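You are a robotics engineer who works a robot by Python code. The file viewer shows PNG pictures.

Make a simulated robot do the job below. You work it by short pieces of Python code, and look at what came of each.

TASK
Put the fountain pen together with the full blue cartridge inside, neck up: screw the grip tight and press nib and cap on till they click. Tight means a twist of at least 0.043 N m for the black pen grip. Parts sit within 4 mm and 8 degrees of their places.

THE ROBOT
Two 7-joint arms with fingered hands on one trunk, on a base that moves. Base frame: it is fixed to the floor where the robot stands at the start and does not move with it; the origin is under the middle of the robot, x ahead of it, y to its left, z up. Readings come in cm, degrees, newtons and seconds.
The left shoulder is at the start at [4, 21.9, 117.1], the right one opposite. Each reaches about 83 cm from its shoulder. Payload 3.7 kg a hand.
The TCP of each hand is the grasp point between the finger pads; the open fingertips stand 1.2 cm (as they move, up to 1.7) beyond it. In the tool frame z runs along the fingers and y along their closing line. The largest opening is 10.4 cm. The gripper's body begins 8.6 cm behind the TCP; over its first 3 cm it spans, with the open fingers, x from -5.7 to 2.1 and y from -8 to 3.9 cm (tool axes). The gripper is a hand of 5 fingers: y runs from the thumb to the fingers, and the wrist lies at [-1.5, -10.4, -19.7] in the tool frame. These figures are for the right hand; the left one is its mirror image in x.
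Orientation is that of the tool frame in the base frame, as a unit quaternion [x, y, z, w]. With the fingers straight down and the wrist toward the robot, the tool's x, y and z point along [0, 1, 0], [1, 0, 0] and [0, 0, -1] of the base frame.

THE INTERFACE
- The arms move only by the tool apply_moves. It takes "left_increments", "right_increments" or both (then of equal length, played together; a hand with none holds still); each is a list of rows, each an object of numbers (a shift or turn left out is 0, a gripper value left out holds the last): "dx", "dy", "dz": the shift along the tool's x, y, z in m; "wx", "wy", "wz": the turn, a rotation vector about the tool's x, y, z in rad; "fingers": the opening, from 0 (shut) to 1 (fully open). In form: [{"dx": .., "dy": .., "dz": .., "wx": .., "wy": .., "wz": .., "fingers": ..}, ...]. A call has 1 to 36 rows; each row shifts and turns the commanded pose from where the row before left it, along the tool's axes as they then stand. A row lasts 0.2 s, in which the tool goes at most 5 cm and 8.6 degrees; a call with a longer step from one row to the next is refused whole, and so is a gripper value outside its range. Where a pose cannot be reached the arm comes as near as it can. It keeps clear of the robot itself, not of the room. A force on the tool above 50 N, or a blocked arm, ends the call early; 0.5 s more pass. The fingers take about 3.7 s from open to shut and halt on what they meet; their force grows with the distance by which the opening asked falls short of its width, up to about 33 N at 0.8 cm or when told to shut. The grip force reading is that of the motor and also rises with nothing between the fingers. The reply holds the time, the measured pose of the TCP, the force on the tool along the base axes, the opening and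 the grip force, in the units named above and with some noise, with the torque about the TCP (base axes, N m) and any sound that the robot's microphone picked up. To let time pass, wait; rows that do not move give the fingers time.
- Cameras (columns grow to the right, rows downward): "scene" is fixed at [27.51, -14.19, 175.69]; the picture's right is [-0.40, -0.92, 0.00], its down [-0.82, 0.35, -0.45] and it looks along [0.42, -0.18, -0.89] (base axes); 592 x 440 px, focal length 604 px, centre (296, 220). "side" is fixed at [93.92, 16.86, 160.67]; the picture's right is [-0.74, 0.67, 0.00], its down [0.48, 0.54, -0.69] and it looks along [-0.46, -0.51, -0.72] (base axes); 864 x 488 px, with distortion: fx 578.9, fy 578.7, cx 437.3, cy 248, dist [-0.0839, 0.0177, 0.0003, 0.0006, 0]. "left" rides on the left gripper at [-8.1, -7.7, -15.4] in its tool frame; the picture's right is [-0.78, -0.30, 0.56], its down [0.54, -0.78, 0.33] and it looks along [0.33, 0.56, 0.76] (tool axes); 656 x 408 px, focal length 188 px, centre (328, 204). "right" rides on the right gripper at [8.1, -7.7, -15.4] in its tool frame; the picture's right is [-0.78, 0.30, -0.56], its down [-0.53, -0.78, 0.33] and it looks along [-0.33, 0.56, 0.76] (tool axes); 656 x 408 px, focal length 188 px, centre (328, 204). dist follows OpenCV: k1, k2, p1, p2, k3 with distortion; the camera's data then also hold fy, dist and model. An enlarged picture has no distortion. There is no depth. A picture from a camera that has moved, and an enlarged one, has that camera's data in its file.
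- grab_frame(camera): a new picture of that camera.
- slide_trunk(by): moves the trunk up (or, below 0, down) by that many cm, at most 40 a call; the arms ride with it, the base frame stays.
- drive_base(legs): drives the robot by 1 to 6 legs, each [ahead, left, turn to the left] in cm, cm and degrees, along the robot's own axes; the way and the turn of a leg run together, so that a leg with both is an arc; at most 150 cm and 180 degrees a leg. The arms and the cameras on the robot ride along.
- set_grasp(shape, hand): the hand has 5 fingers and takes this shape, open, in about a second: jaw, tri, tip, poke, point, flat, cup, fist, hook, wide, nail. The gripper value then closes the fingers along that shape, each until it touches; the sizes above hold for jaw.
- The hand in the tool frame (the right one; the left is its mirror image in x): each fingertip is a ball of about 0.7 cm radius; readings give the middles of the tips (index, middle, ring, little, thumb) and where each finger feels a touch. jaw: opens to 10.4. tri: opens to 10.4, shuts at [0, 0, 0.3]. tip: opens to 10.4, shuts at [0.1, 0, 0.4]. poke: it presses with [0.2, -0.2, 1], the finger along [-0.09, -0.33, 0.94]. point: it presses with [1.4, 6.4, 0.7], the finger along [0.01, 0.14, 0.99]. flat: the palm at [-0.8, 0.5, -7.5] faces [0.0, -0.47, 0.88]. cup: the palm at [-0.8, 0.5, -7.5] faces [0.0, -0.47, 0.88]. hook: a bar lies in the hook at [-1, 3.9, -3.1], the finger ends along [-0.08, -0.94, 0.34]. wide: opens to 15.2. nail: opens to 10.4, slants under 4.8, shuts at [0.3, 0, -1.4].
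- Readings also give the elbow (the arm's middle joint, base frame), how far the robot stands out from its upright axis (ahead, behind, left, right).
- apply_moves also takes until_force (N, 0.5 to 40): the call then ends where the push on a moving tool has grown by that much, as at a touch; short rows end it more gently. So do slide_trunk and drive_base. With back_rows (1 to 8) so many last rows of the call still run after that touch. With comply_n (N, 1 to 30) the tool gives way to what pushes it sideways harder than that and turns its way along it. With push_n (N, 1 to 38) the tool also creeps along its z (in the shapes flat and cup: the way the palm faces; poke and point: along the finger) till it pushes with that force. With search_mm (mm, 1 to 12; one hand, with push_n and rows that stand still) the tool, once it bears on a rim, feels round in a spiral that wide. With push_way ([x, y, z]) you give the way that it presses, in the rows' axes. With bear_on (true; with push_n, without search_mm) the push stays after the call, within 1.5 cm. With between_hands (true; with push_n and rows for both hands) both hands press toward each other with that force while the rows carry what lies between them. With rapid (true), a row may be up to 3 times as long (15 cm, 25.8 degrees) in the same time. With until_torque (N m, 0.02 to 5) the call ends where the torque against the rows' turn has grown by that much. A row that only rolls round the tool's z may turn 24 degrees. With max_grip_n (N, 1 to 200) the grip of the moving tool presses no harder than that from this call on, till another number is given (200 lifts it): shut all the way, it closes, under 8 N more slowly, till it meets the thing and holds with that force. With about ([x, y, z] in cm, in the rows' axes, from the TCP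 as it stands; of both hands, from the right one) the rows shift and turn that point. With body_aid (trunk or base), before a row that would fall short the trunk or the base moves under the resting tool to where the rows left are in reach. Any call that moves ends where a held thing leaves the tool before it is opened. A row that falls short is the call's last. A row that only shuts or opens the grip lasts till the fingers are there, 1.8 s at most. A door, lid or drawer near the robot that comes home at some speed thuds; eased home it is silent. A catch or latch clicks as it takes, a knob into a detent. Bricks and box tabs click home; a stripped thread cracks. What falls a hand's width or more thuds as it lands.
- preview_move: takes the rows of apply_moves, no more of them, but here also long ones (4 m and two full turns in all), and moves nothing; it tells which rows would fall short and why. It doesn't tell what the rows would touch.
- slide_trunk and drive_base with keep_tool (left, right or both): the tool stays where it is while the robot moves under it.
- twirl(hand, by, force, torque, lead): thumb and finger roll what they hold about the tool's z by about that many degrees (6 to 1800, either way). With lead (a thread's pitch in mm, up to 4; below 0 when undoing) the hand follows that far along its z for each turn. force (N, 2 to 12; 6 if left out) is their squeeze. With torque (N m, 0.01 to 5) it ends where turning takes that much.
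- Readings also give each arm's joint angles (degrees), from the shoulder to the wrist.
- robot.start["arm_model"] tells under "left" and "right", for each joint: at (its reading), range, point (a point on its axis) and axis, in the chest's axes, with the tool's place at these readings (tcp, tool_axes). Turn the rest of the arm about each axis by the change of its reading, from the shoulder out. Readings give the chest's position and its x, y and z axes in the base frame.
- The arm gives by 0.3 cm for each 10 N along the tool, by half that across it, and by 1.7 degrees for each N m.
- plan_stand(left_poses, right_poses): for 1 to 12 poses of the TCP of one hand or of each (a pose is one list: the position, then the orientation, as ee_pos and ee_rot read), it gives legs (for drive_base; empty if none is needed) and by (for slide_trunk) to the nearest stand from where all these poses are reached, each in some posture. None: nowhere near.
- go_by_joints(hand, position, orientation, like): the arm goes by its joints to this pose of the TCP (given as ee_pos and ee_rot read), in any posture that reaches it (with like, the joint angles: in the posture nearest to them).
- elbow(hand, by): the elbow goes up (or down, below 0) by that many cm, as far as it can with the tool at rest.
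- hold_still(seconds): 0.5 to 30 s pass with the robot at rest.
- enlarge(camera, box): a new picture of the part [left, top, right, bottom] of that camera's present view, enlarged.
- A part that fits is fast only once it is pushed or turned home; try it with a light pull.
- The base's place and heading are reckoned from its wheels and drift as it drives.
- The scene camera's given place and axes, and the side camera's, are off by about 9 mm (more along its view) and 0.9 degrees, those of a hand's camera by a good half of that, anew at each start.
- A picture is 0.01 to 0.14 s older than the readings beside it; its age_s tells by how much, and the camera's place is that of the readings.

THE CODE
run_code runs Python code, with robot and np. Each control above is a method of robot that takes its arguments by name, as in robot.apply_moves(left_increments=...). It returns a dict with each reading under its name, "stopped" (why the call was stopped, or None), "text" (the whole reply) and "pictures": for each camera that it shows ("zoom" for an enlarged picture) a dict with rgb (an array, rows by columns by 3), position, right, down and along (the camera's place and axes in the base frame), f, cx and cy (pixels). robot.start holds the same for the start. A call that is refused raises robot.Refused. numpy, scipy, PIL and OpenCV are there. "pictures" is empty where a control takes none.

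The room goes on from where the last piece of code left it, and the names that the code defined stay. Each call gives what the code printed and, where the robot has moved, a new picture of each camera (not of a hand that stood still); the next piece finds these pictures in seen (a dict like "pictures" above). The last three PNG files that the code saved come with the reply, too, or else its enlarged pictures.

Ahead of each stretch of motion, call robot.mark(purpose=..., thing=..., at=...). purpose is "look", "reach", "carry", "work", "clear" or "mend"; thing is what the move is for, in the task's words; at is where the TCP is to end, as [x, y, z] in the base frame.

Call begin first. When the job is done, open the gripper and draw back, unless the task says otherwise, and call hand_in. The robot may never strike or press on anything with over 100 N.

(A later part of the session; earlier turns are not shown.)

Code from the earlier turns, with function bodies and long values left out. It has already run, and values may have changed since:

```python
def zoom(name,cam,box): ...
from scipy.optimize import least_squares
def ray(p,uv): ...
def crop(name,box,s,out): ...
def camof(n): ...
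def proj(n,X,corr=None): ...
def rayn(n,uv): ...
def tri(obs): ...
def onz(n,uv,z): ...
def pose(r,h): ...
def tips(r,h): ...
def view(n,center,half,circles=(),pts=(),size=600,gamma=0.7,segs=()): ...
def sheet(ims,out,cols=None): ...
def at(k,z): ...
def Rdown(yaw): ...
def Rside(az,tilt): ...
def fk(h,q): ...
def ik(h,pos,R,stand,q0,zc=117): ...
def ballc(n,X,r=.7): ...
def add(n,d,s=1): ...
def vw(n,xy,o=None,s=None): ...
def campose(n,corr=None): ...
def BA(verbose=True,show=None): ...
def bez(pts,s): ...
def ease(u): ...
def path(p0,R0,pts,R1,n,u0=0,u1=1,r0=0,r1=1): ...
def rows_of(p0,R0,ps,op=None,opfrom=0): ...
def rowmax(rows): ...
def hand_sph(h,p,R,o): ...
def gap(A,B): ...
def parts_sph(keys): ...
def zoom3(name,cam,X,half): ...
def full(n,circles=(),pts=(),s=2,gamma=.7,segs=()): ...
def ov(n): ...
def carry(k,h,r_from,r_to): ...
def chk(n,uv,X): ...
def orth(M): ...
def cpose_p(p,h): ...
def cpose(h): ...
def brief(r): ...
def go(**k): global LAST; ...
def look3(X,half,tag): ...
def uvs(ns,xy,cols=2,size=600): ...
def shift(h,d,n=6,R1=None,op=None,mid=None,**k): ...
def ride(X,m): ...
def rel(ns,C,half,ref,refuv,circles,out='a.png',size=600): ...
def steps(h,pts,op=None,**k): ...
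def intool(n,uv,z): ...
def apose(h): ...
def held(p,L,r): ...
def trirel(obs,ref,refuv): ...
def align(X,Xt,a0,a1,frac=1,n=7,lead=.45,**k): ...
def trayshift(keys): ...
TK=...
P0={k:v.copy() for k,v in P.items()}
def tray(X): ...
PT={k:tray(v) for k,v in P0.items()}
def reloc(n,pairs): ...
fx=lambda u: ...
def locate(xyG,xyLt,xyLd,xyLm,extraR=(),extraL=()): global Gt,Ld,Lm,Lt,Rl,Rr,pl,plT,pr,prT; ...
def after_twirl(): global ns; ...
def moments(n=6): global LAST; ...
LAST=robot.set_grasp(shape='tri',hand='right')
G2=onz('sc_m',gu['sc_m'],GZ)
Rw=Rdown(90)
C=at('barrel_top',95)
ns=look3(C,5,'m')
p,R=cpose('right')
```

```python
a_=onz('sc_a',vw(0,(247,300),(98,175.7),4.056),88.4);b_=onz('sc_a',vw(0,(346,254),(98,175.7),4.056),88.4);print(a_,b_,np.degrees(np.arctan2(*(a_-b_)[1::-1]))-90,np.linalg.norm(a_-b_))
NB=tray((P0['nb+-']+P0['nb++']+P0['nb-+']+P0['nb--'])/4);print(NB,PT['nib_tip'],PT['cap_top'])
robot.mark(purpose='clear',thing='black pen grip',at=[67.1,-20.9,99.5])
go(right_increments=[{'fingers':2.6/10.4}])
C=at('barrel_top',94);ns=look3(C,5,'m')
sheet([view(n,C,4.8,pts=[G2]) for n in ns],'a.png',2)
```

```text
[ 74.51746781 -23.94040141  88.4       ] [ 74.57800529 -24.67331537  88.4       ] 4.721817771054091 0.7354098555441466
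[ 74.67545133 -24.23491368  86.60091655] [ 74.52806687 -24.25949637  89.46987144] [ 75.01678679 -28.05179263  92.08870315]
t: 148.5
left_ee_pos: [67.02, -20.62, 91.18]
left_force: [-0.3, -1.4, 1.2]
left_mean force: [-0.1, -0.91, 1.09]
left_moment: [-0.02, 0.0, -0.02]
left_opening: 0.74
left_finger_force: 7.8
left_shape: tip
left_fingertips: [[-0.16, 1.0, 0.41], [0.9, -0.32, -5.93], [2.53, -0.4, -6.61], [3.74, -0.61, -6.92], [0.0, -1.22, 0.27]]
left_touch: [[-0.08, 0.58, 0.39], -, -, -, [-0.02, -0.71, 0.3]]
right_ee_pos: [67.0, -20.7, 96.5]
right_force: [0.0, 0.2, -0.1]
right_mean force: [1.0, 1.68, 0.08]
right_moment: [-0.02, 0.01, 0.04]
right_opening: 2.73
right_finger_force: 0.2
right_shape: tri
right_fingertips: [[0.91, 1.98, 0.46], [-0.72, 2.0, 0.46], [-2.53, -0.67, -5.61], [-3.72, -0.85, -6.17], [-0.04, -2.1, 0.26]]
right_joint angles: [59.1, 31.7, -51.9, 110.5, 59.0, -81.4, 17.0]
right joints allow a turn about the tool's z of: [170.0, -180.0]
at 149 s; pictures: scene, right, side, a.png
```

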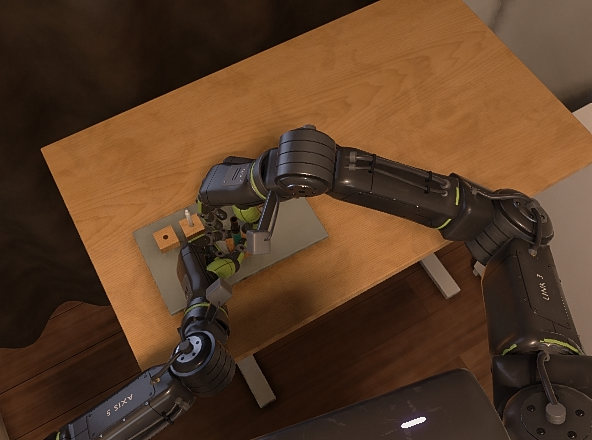

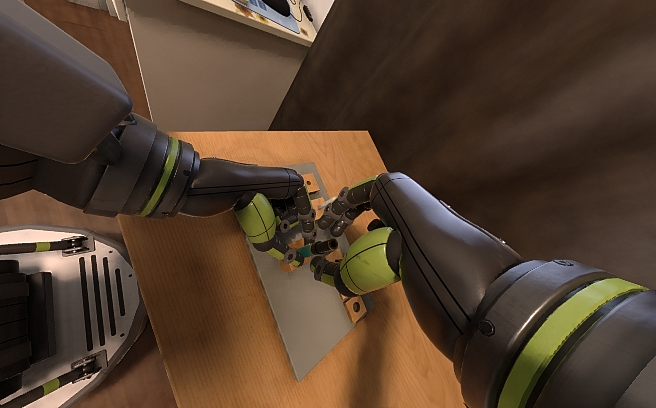

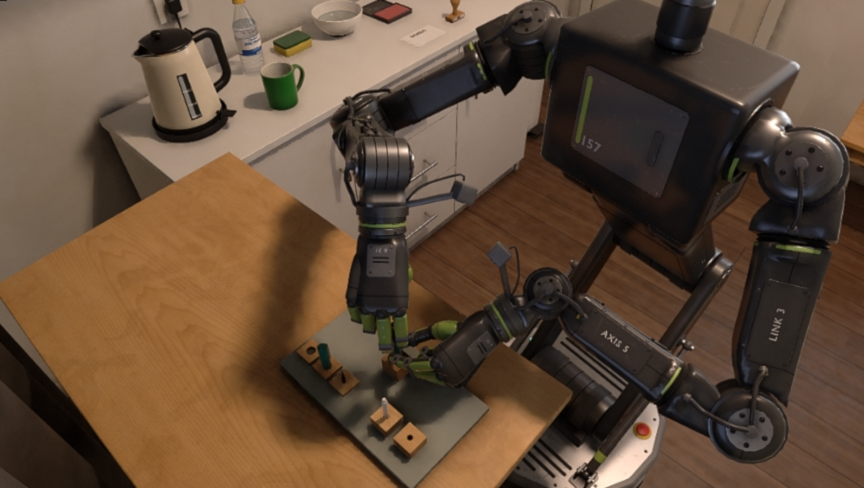

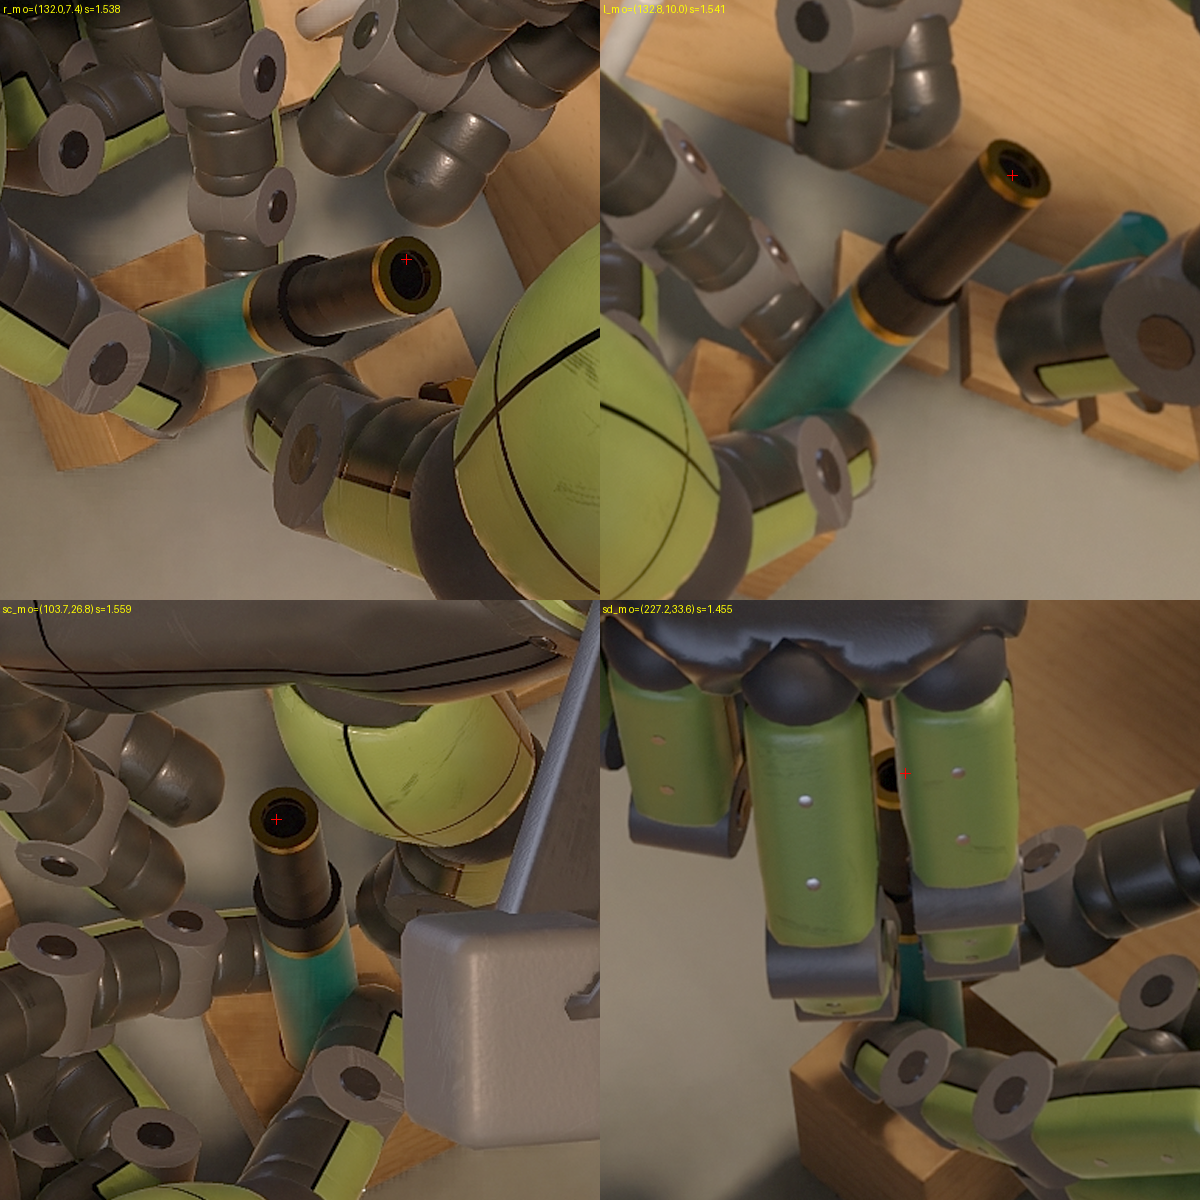

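```python
p,R=cpose('right');C=p+R.apply([-2.8,1,-4.5]);ns=look3(C,5,'q')
def T(*v): return p+R.apply(v)
mk=[T(-2.7,0.4,-3.8),T(-2.7,2.6,-4),T(-4,0.2,-4.6),T(-4,2,-5)]
sheet([view(n,C,4.8,pts=mk,gamma=.55) for n in ns],'a.png',2)
trayshift(TK[:2]+TK[2:])
```

```text
cb++ side 1.0 [-0.07  0.07  0.  ]
cb++ scene 0.97 [-0.08  0.07  0.  ]
nb++ side 0.93 [-0.13  0.07 -0.  ]
nb+- side 0.87 [-0.1   0.08  0.  ]
cap_top side 0.89 [-0.14  0.06  0.  ]
nib_tip side 0.85 [-0.12  0.06  0.  ]
at 149 s; pictures: a.png
```

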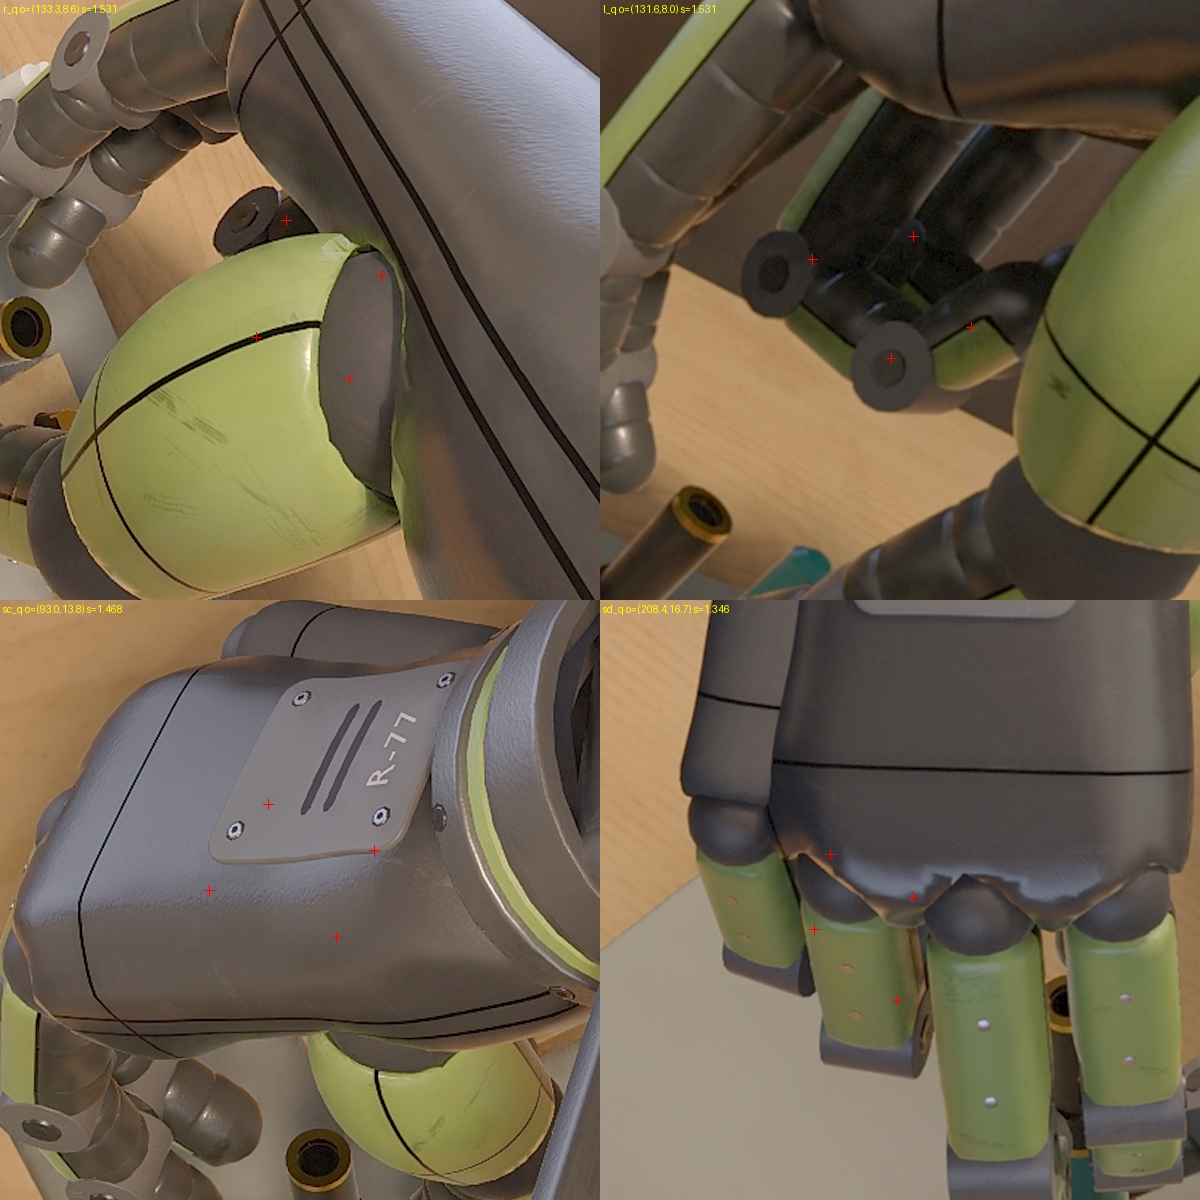

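```python
X,res=tri(uvs(ns,[(245,218),(772,273),None,(926,1032)]));print('ring PIP',R.inv().apply(X-p).round(2),res)
pr0,Rr0=apose('right');Rn=Rdown(22)
NG=np.array([74.62,-24.25,88.45]);tn=NG-Rn.apply([-.02,-.03,.38])
h1=tn+[0,0,7.5]
ps=path(pr0,Rr0,[pr0+[0,0,4.5],pr0+[1,-.5,5],h1+[0,0,4],h1],Rn,14,r0=.2)
PEN=(np.array([[67.15,-20.95,z] for z in np.arange(86,97.0,.2)]),np.full(55,.58));CAP=(np.array([[75.02,-28.05,z] for z in np.arange(86,91.5,.2)]),np.full(28,.75))
print([(gap(PEN,hand_sph('right',a,b,2.7))[0],gap(CAP,hand_sph('right',a,b,2.7))[0]) for a,b in ps],gap(PEN,hand_sph('right',h1,Rn,10.4)),gap(PEN,hand_sph('right',tn,Rn,1.6)))
assert min(gap(PEN,hand_sph('right',a,b,2.7))[0] for a,b in ps)>.4
robot.mark(purpose='reach',thing='nib',at=[float(v) for v in tn])
go(right_increments=rows_of(pr0,Rr0,ps))
LAST=robot.set_grasp(shape='tip',hand='right')
pr0,Rr0=apose('right');h2=tn+[0,0,2.2]
go(right_increments=rows_of(pr0,Rr0,path(pr0,Rr0,[h2],Rn,16),1.5))
p,R=cpose('right');print(p,h2)
C=NG+[0,0,1];ns=look3(C,4.2,'j')
sheet([view(n,C,4,[],[PT['nib_tip'],PT['cap_top'],PT['nb++'],PT['nb-+']]) for n in ns],'a.png',2)
```

```text
ring PIP [-2.31  2.75 -3.42] [0.13, 0.12, 0.04]
[(0.7, 9.8), (0.7, 10.3), (0.9, 11.0), (1.4, 11.4), (1.9, 11.4), (2.4, 11.1), (2.8, 10.3), (3.4, 9.3), (4.1, 8.1), (4.8, 6.9), (5.2, 5.8), (5.5, 5.0), (5.3, 4.5), (5.2, 4.4)] (4.5, 50, 11) (3.1, 54, 13)
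t: 151.6
left_ee_pos: [67.02, -20.63, 91.19]
left_force: [0.6, -0.3, 1.2]
left_moment: [-0.01, -0.04, 0.0]
left_opening: 0.74
left_finger_force: 8.2
left_shape: tip
left_fingertips: [[-0.16, 1.0, 0.41], [0.9, -0.32, -5.93], [2.53, -0.4, -6.61], [3.74, -0.61, -6.92], [0.01, -1.18, 0.26]]
left_touch: [[-0.07, 0.55, 0.48], -, -, -, [-0.02, -0.7, 0.37]]
right_ee_pos: [74.78, -24.4, 96.26]
right_force: [-0.7, -0.3, 0.0]
right_moment: [-0.01, -0.02, -0.01]
right_opening: 2.73
right_finger_force: 0.0
right_shape: tri
right_fingertips: [[0.91, 1.98, 0.46], [-0.72, 2.0, 0.46], [-2.53, -0.67, -5.61], [-3.72, -0.85, -6.17], [-0.04, -2.1, 0.26]]
right_joint angles: [61.7, 28.9, -52.1, 98.8, 47.1, -83.3, 30.8]
right joints allow a turn about the tool's z of: [150.0, -120.0]
t: 157.7
left_ee_pos: [67.02, -20.64, 91.19]
left_force: [-0.9, 0.4, 0.7]
left_moment: [0.0, -0.01, -0.02]
left_opening: 0.81
left_finger_force: 8.0
left_shape: tip
left_fingertips: [[-0.16, 1.0, 0.41], [0.9, -0.32, -5.93], [2.53, -0.4, -6.61], [3.74, -0.61, -6.92], [0.01, -1.18, 0.26]]
left_touch: [[-0.12, 0.58, 0.41], -, -, -, [0.03, -0.62, 0.25]]
right_ee_pos: [74.49, -24.19, 90.8]
right_force: [0.6, 0.0, 0.4]
right_moment: [0.0, 0.0, -0.05]
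right_opening: 1.41
right_finger_force: 0.0
right_shape: tip
right_fingertips: [[0.0, 1.41, 0.38], [-0.77, -0.34, -4.7], [-2.5, -0.69, -5.52], [-3.63, -0.8, -6.21], [0.04, -1.56, 0.27]]
right_joint angles: [55.9, 29.2, -54.1, 98.2, 42.3, -77.8, 31.6]
right joints allow a turn about the tool's z of: [150.0, -120.0]
[ 74.52858924 -24.12668969  91.00211611] [ 74.64032338 -24.22021813  91.03      ]
at 158 s; pictures: scene, right, side, a.png
```

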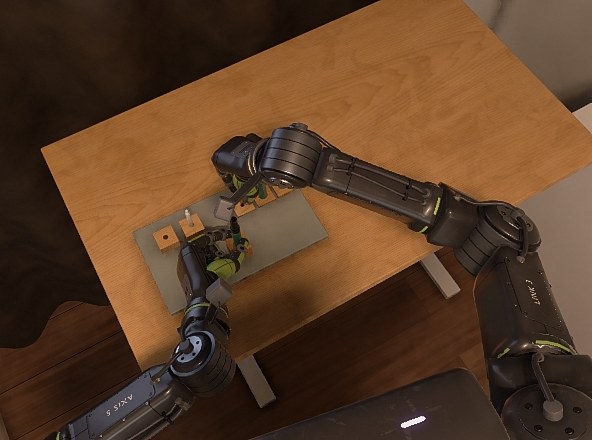

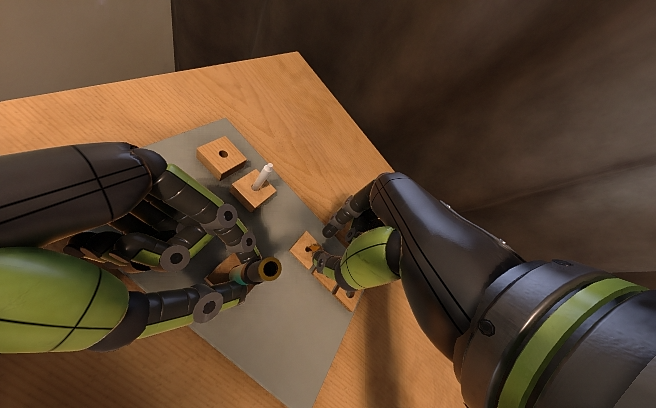

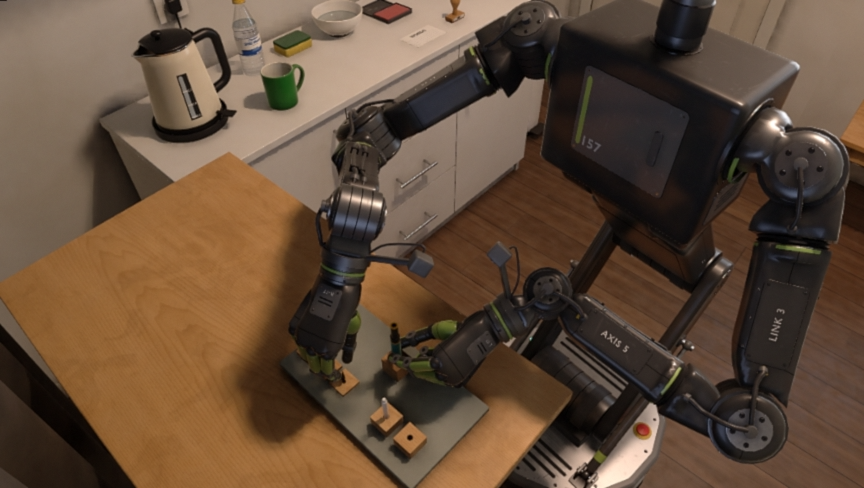

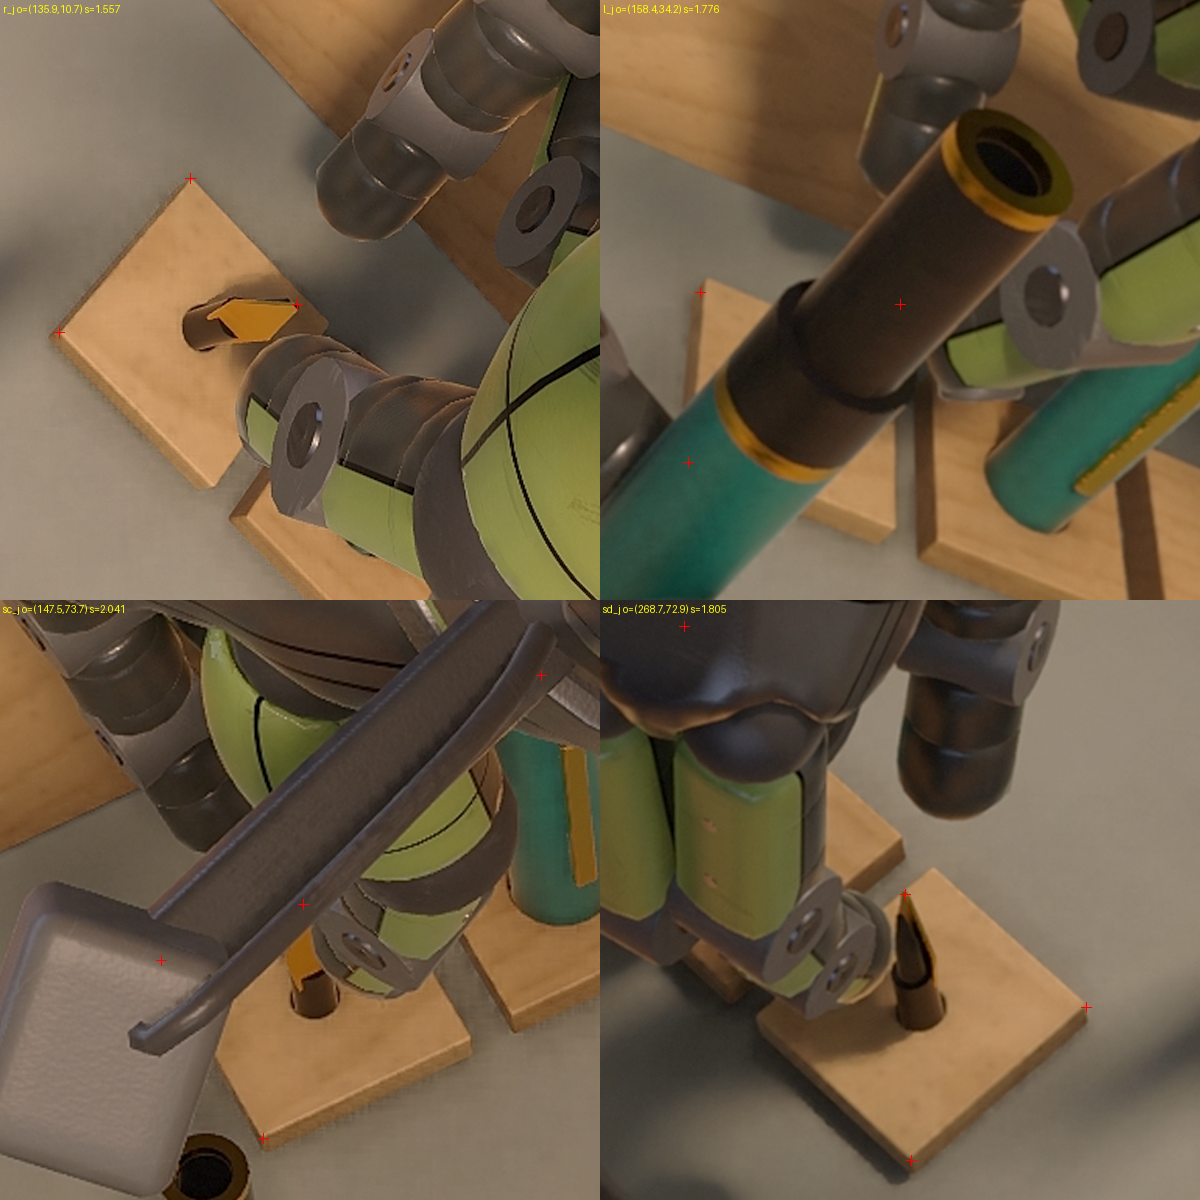

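```python
def loc_right(handpts,worldpts,ns):
    """true minus reported right hand position; handpts: pixel lists of hand features, worldpts: (pixel in right view, point)"""
    hp=[uvs(ns,x) for x in handpts];wp=[(uvs(ns,[q])[ns[0]],X) for q,X in worldpts]
    def res(x):
        t=x[:3];r=list(t*.04/.15)
        for i,o in enumerate(hp):
            X=x[3+3*i:6+3*i]
            for n,uv in o.items(): r+=list(chkf(n,uv,X-t if n==ns[0] else X))
        for uv,X in wp: r+=list(chkf(ns[0],uv,X-t))
        return r
    s=least_squares(res,np.concatenate([np.zeros(3)]+[tri(o)[0] for o in hp]));print('loc',s.x[:3].round(2),'res',np.abs(s.fun[3:]).max().round(2));return s.x[:3],s.x[3:].reshape(-1,3)
def chkf(n,uv,X):
    o,d=rayn(n,uv);return (o+d*((X-o)@d))-X
t,H=loc_right([[(303,438),None,(364,950),(1040,648)],[(396,71),None,(106,742),(841,972)],[(294,392),None,None,(953,763)],[(365,193),None,(207,802),None]],[((298,305),PT['nib_tip']),((191,178),PT['nb++']),((57,333),PT['nb-+'])],ns)
prT=p+t;print(prT,R.inv().apply(H-prT).round(2),R.inv().apply(NG-prT).round(2),R.inv().apply(NB-prT).round(2),R.inv().apply(PT['cap_top']-prT).round(2))
zoom3('r_n','right',NG,1.5);zoom3('sd_n','side',NG,1.5)
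cn=[(NB,.33),(NB+[0,0,.85],.28)]
zoom3('r_o','right',[67.15,-20.95,97.35],1.2)
sheet([view('r_n',NG-[0,0,.4],1.5,cn,[NG],gamma=.5),view('sd_n',NG-[0,0,.4],1.5,cn,[NG],gamma=.5),view('r_o',[67.15,-20.95,97.35],1.2,gamma=.45)],'a.png')
```

```text
loc [-0.01  0.01  0.1 ] res 0.07
[ 74.51777799 -24.11782929  91.10708509] [[ 0.76 -2.57 -1.45]
 [ 0.81  2.4  -0.81]
 [-0.07 -1.47  0.49]
 [ 0.16  1.25  0.19]] [-0.16  0.05  2.66] [-0.17  0.12  4.51] [-3.84 -0.99 -0.98]
at 158 s; pictures: a.png
```

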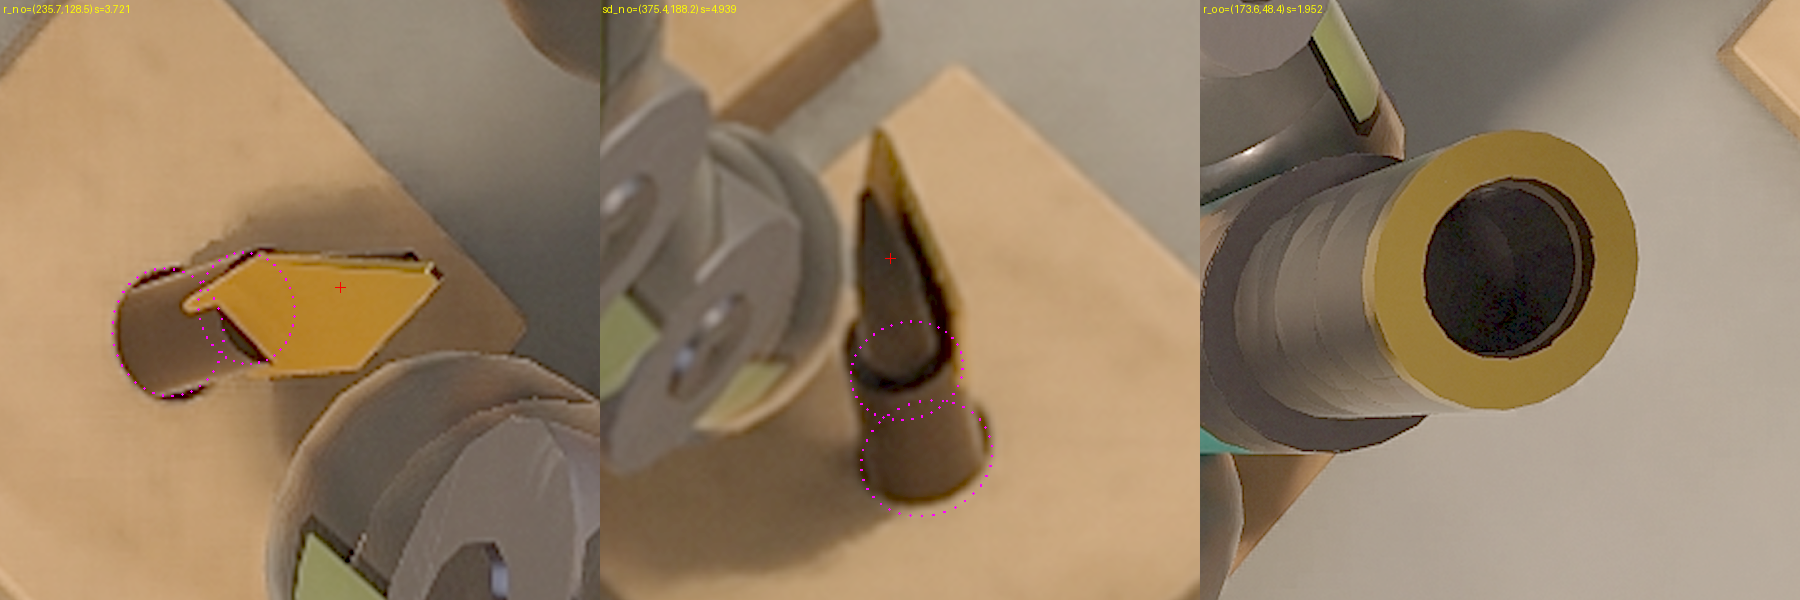

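```python
m=shift('right',R.apply([-.15,.1,2.22]),6,mid=R.apply([-.15,.1,.8]));p,R=m[2:]
C=NG+[0,0,.7];ns=look3(C,3.6,'j')
sheet([view(n,C,3.4,[],[PT['nib_tip'],PT['cap_top'],PT['nb++'],PT['nb-+']]) for n in ns],'a.png',2)
```

```text
t: 159.2
left_ee_pos: [67.02, -20.64, 91.19]
left_force: [0.2, 0.2, 0.9]
left_moment: [-0.01, -0.01, -0.02]
left_opening: 0.78
left_finger_force: 8.2
left_shape: tip
left_fingertips: [[-0.16, 1.0, 0.41], [0.9, -0.32, -5.93], [2.53, -0.4, -6.61], [3.74, -0.61, -6.92], [0.01, -1.18, 0.26]]
left_touch: [[-0.09, 0.6, 0.4], -, -, -, [0.02, -0.7, 0.33]]
right_ee_pos: [74.61, -24.35, 88.76]
right_force: [-0.3, 0.0, 0.3]
right_moment: [-0.01, 0.03, 0.01]
right_opening: 1.41
right_finger_force: 0.0
right_shape: tip
right_fingertips: [[0.0, 1.41, 0.38], [-0.77, -0.34, -4.7], [-2.5, -0.69, -5.52], [-3.63, -0.8, -6.21], [0.04, -1.56, 0.27]]
right_joint angles: [53.8, 29.1, -54.9, 96.8, 40.6, -74.9, 31.1]
right joints allow a turn about the tool's z of: [70.0, -110.0]
asked [ 0.14 -0.1  -2.22] went [ 0.26 -0.26 -2.22] now [ 74.79 -24.38  88.78] turned [ 0.   -0.06  0.07]
at 159 s; pictures: scene, right, side, a.png
```

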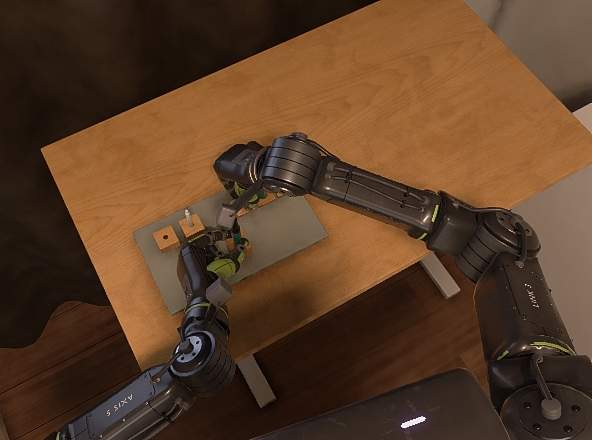

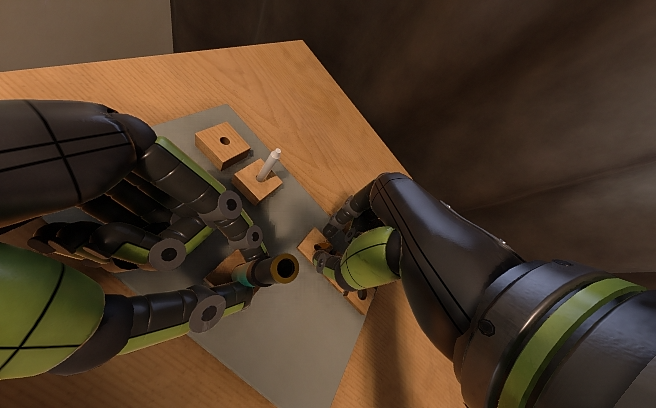

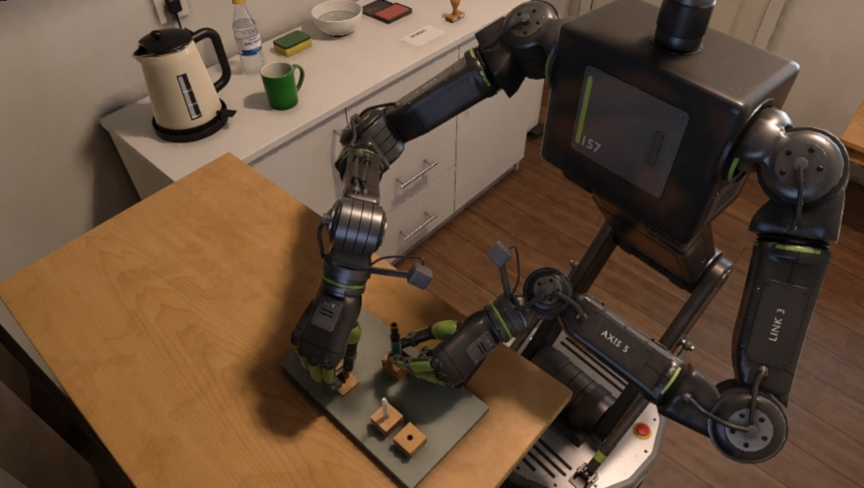

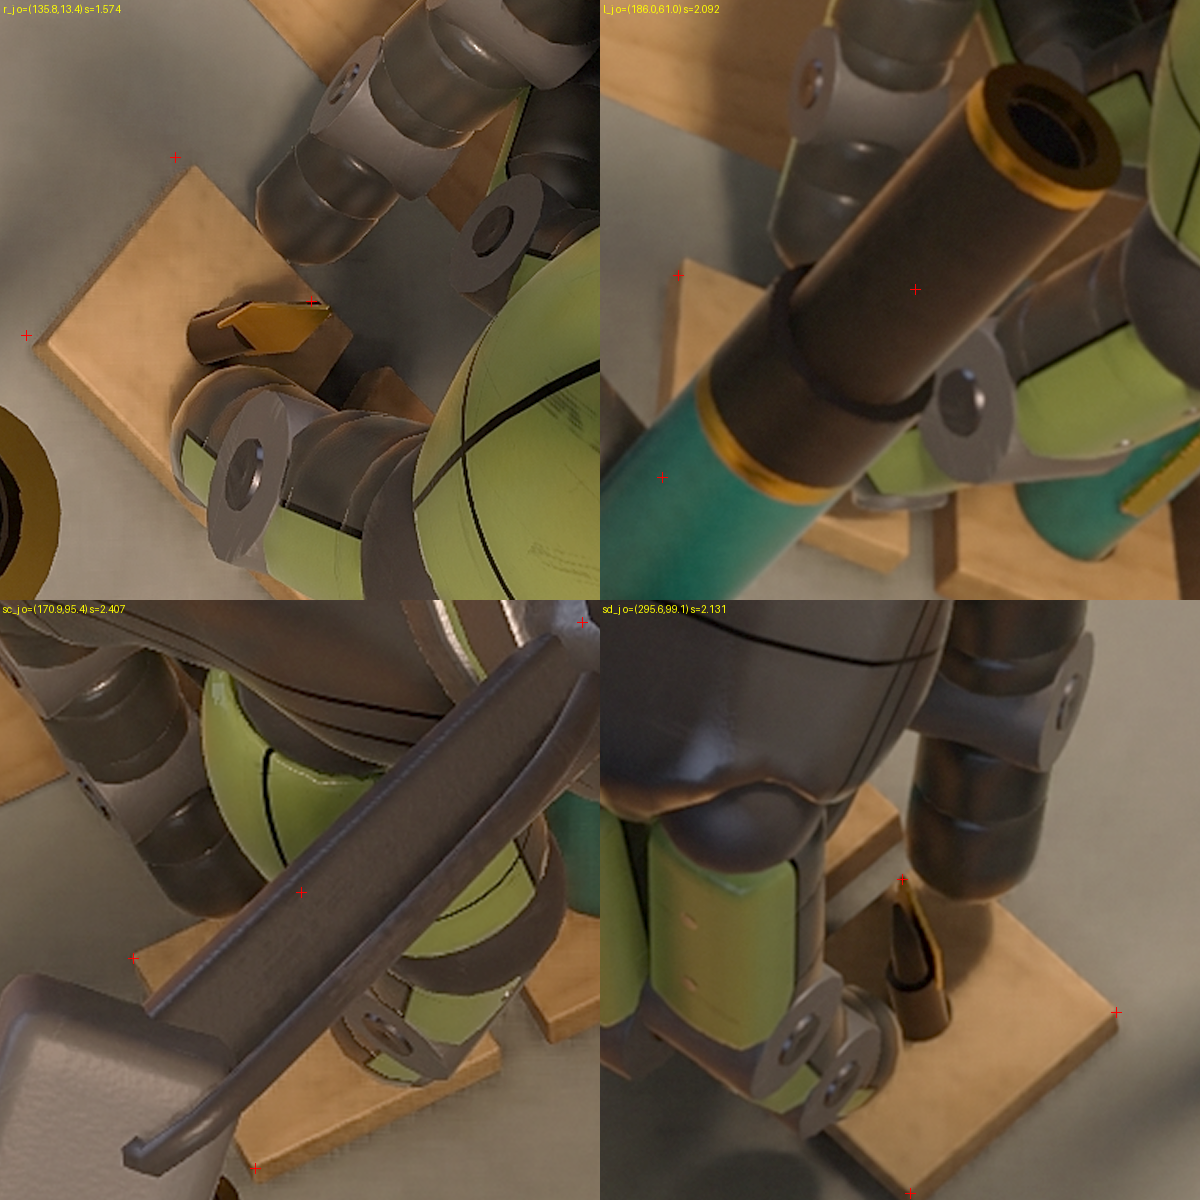

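```python
t,H=loc_right([[(243,476),None,(387,1033),(1069,700)],[(346,81),None,(92,796),(839,1086)]],[((327,311),PT['nib_tip']),((192,165),PT['nb++']),((41,344),PT['nb-+'])],ns)
prT=p+t;e=R.inv().apply(NG-prT);print(prT,R.inv().apply(H-prT).round(2),e.round(2))
assert abs(e[0]+.02)<.12 and abs(e[1]+.05)<.16
go(right_increments=[{'fingers':0}],max_grip_n=7)
C=NG+[0,0,.7];ns=look3(C,3.6,'j')
sheet([view(n,C,2.8,[],[PT['nib_tip']]) for n in ns],'a.png',2)
```

```text
loc [-0.05  0.19 -0.09] res 0.02
[ 74.742338   -24.19642283  88.69256199] [[ 0.84 -2.63 -1.67]
 [ 0.85  2.34 -0.9 ]] [-0.   -0.13  0.24]
t: 161.4
left_ee_pos: [67.03, -20.62, 91.17]
left_force: [0.2, 0.4, 0.2]
left_mean force: [0.2, -0.07, 0.17]
left_moment: [0.0, 0.0, -0.03]
left_opening: 0.78
left_finger_force: 8.2
left_shape: tip
left_fingertips: [[-0.16, 1.0, 0.41], [0.9, -0.32, -5.93], [2.53, -0.4, -6.61], [3.74, -0.61, -6.92], [0.0, -1.32, 0.32]]
left_touch: [[-0.11, 0.55, 0.38], -, -, -, [0.01, -0.72, 0.29]]
right_ee_pos: [74.76, -24.3, 88.75]
right_force: [1.5, 0.8, -0.4]
right_mean force: [0.67, 0.13, 0.34]
right_moment: [-0.02, 0.02, -0.02]
right_opening: 0.0
right_finger_force: 6.7
right_shape: tip
right_fingertips: [[0.22, 0.32, 0.41], [-0.9, -0.32, -5.83], [-2.41, -0.7, -6.39], [-3.65, -0.76, -6.88], [-0.06, -1.1, 0.3]]
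right_touch: [[0.08, -0.09, 0.39], -, -, -, [0.08, -0.51, 0.28]]
right_joint angles: [53.7, 29.2, -54.8, 97.0, 40.7, -74.9, 31.1]
right joints allow a turn about the tool's z of: [70.0, -110.0]
at 161 s; pictures: scene, right, side, a.png
```

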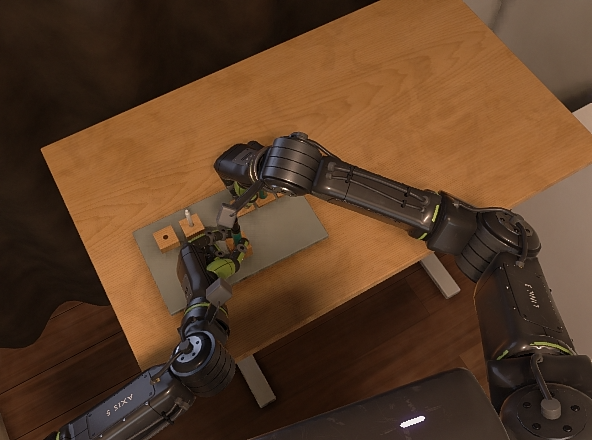

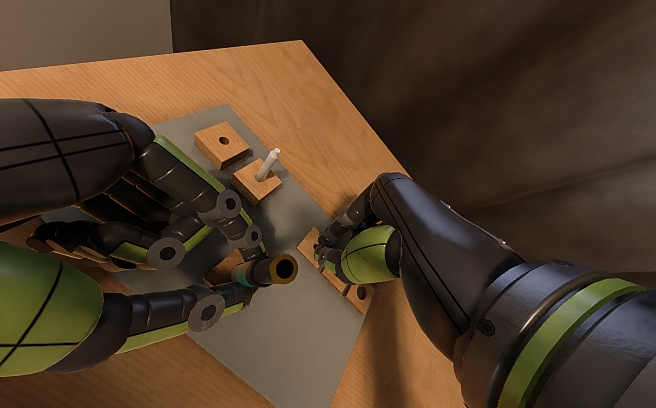

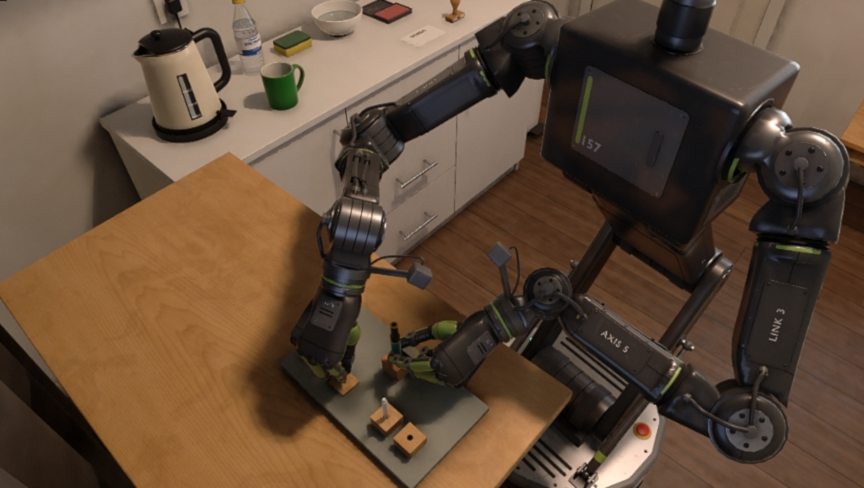

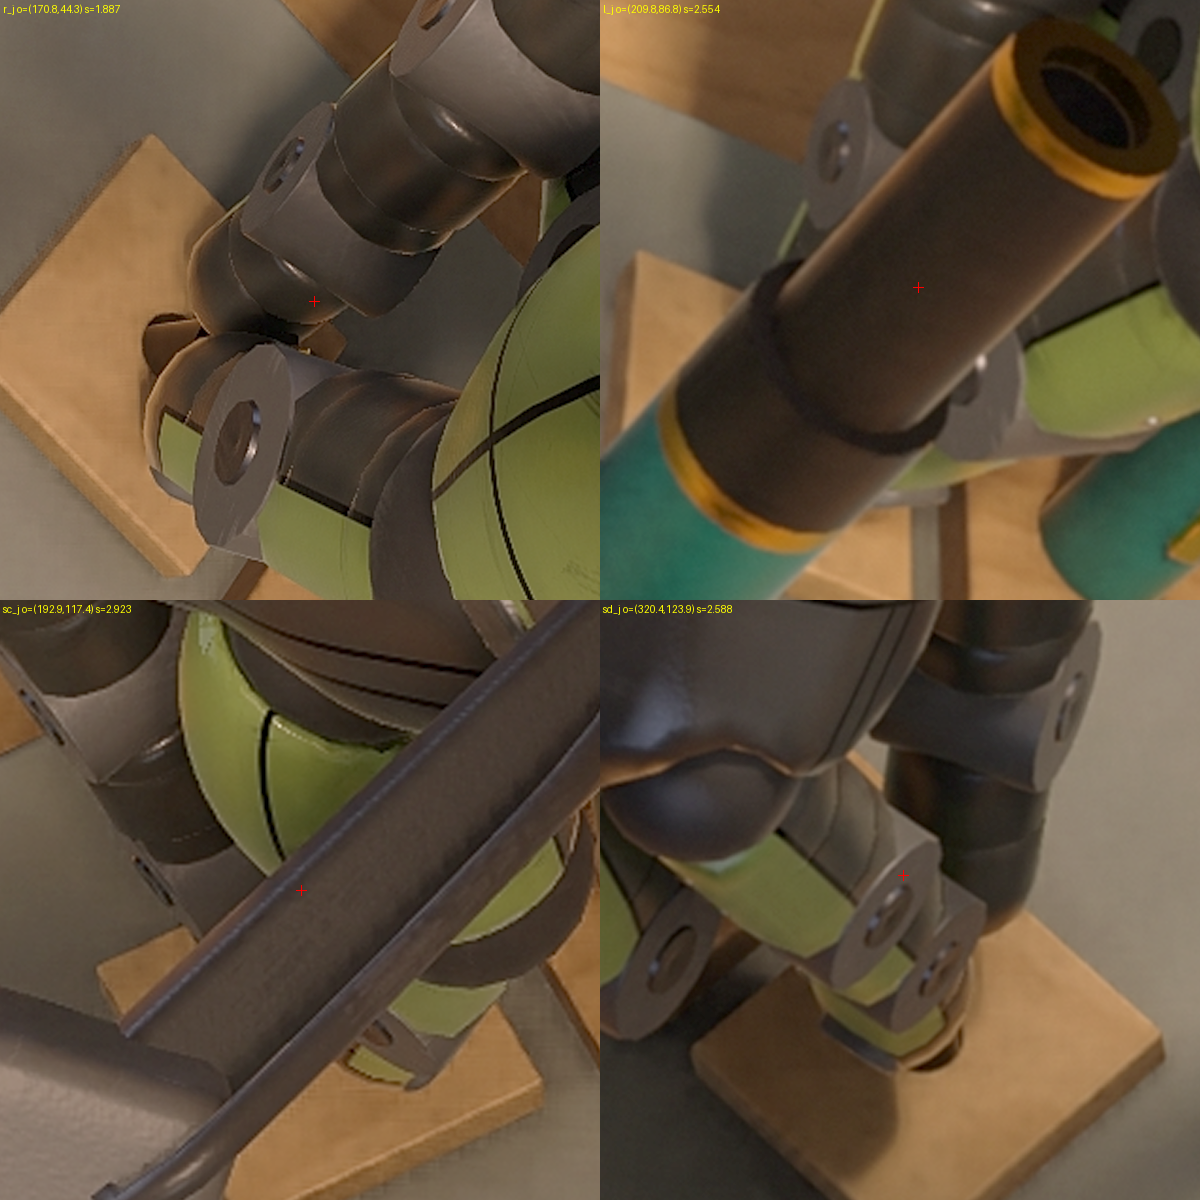

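```python
pr0,Rr0=prT,cpose('right')[1]
Rw=Rdown(82);tgt=np.array([67.15,-20.95,101.05])-Rw.apply([0,-.1,0])
yv=Rr0.apply([0,1,0])
ps=path(pr0,Rr0,[pr0+[0,0,5]+.5*yv,pr0+[0,0,13],tgt+[1.5,-.7,3],tgt],Rw,22,r0=.3,r1=.9)
print([(gap(PEN,held(a,2.8,.4))[0],gap(PEN,hand_sph('right',a,b,.4))[0],gap(CAP,hand_sph('right',a,b,.4))[0]) for a,b in ps])
rr=rows_of(pr0,Rr0,ps);print(rowmax(rr))
assert min(gap(PEN,held(a,2.8,.4))[0] for a,b in ps)>.25 and min(gap(PEN,hand_sph('right',a,b,.4))[0] for a,b in ps)>.7
robot.mark(purpose='carry',thing='nib',at=[67.15,-20.9,98.6])
go(right_increments=rr);print(tgt,cpose('right')[0])
C=np.array([67.15,-20.95,99]);ns=look3(C,3.4,'k')
sheet([view(n,C,3) for n in ns],'a.png',2)
```

```text
[(7.3, 3.1, 0.9), (7.3, 3.1, 1.2), (7.3, 3.2, 1.5), (7.4, 3.3, 1.9), (7.4, 3.6, 2.2), (7.3, 4.1, 2.3), (7.2, 4.7, 2.8), (6.9, 4.8, 3.8), (6.5, 5.2, 5.0), (5.9, 5.1, 6.3), (5.2, 4.8, 7.6), (4.5, 4.6, 8.9), (3.8, 4.5, 9.9), (3.3, 4.4, 10.8), (2.8, 4.2, 11.5), (2.3, 3.9, 11.9), (1.9, 3.6, 12.2), (1.5, 3.2, 12.3), (1.2, 3.0, 12.3), (0.9, 2.7, 12.3), (0.7, 2.6, 12.2), (0.7, 2.5, 12.2)]
(np.float64(1.52), np.float64(7.14))
t: 165.8
left_ee_pos: [67.02, -20.63, 91.18]
left_force: [-1.3, 0.7, 0.0]
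left_moment: [-0.05, -0.01, -0.02]
left_opening: 0.78
left_finger_force: 8.0
left_shape: tip
left_fingertips: [[-0.16, 1.0, 0.41], [0.9, -0.32, -5.93], [2.53, -0.4, -6.61], [3.74, -0.61, -6.92], [0.0, -1.32, 0.32]]
left_touch: [[-0.2, 0.64, 0.39], -, -, -, [-0.01, -0.64, 0.33]]
right_ee_pos: [67.17, -20.96, 100.92]
right_force: [-0.9, 0.5, -0.5]
right_moment: [-0.06, 0.02, 0.01]
right_opening: 0.0
right_finger_force: 6.8
right_shape: tip
right_fingertips: [[0.22, 0.32, 0.41], [-0.91, -0.19, -5.96], [-2.43, -0.5, -6.47], [-3.77, -0.71, -7.02], [-0.01, -1.04, 0.28]]
right_touch: [[0.08, -0.1, 0.42], -, -, -, [0.15, -0.44, 0.31]]
right_joint angles: [65.9, 28.0, -47.0, 95.4, 85.4, -87.5, -24.8]
right joints allow a turn about the tool's z of: [210.0, -140.0]
[ 67.16391731 -20.85097319 101.05      ] [ 67.08073444 -21.04430335 101.14023903]
at 166 s; pictures: scene, right, side, a.png
```

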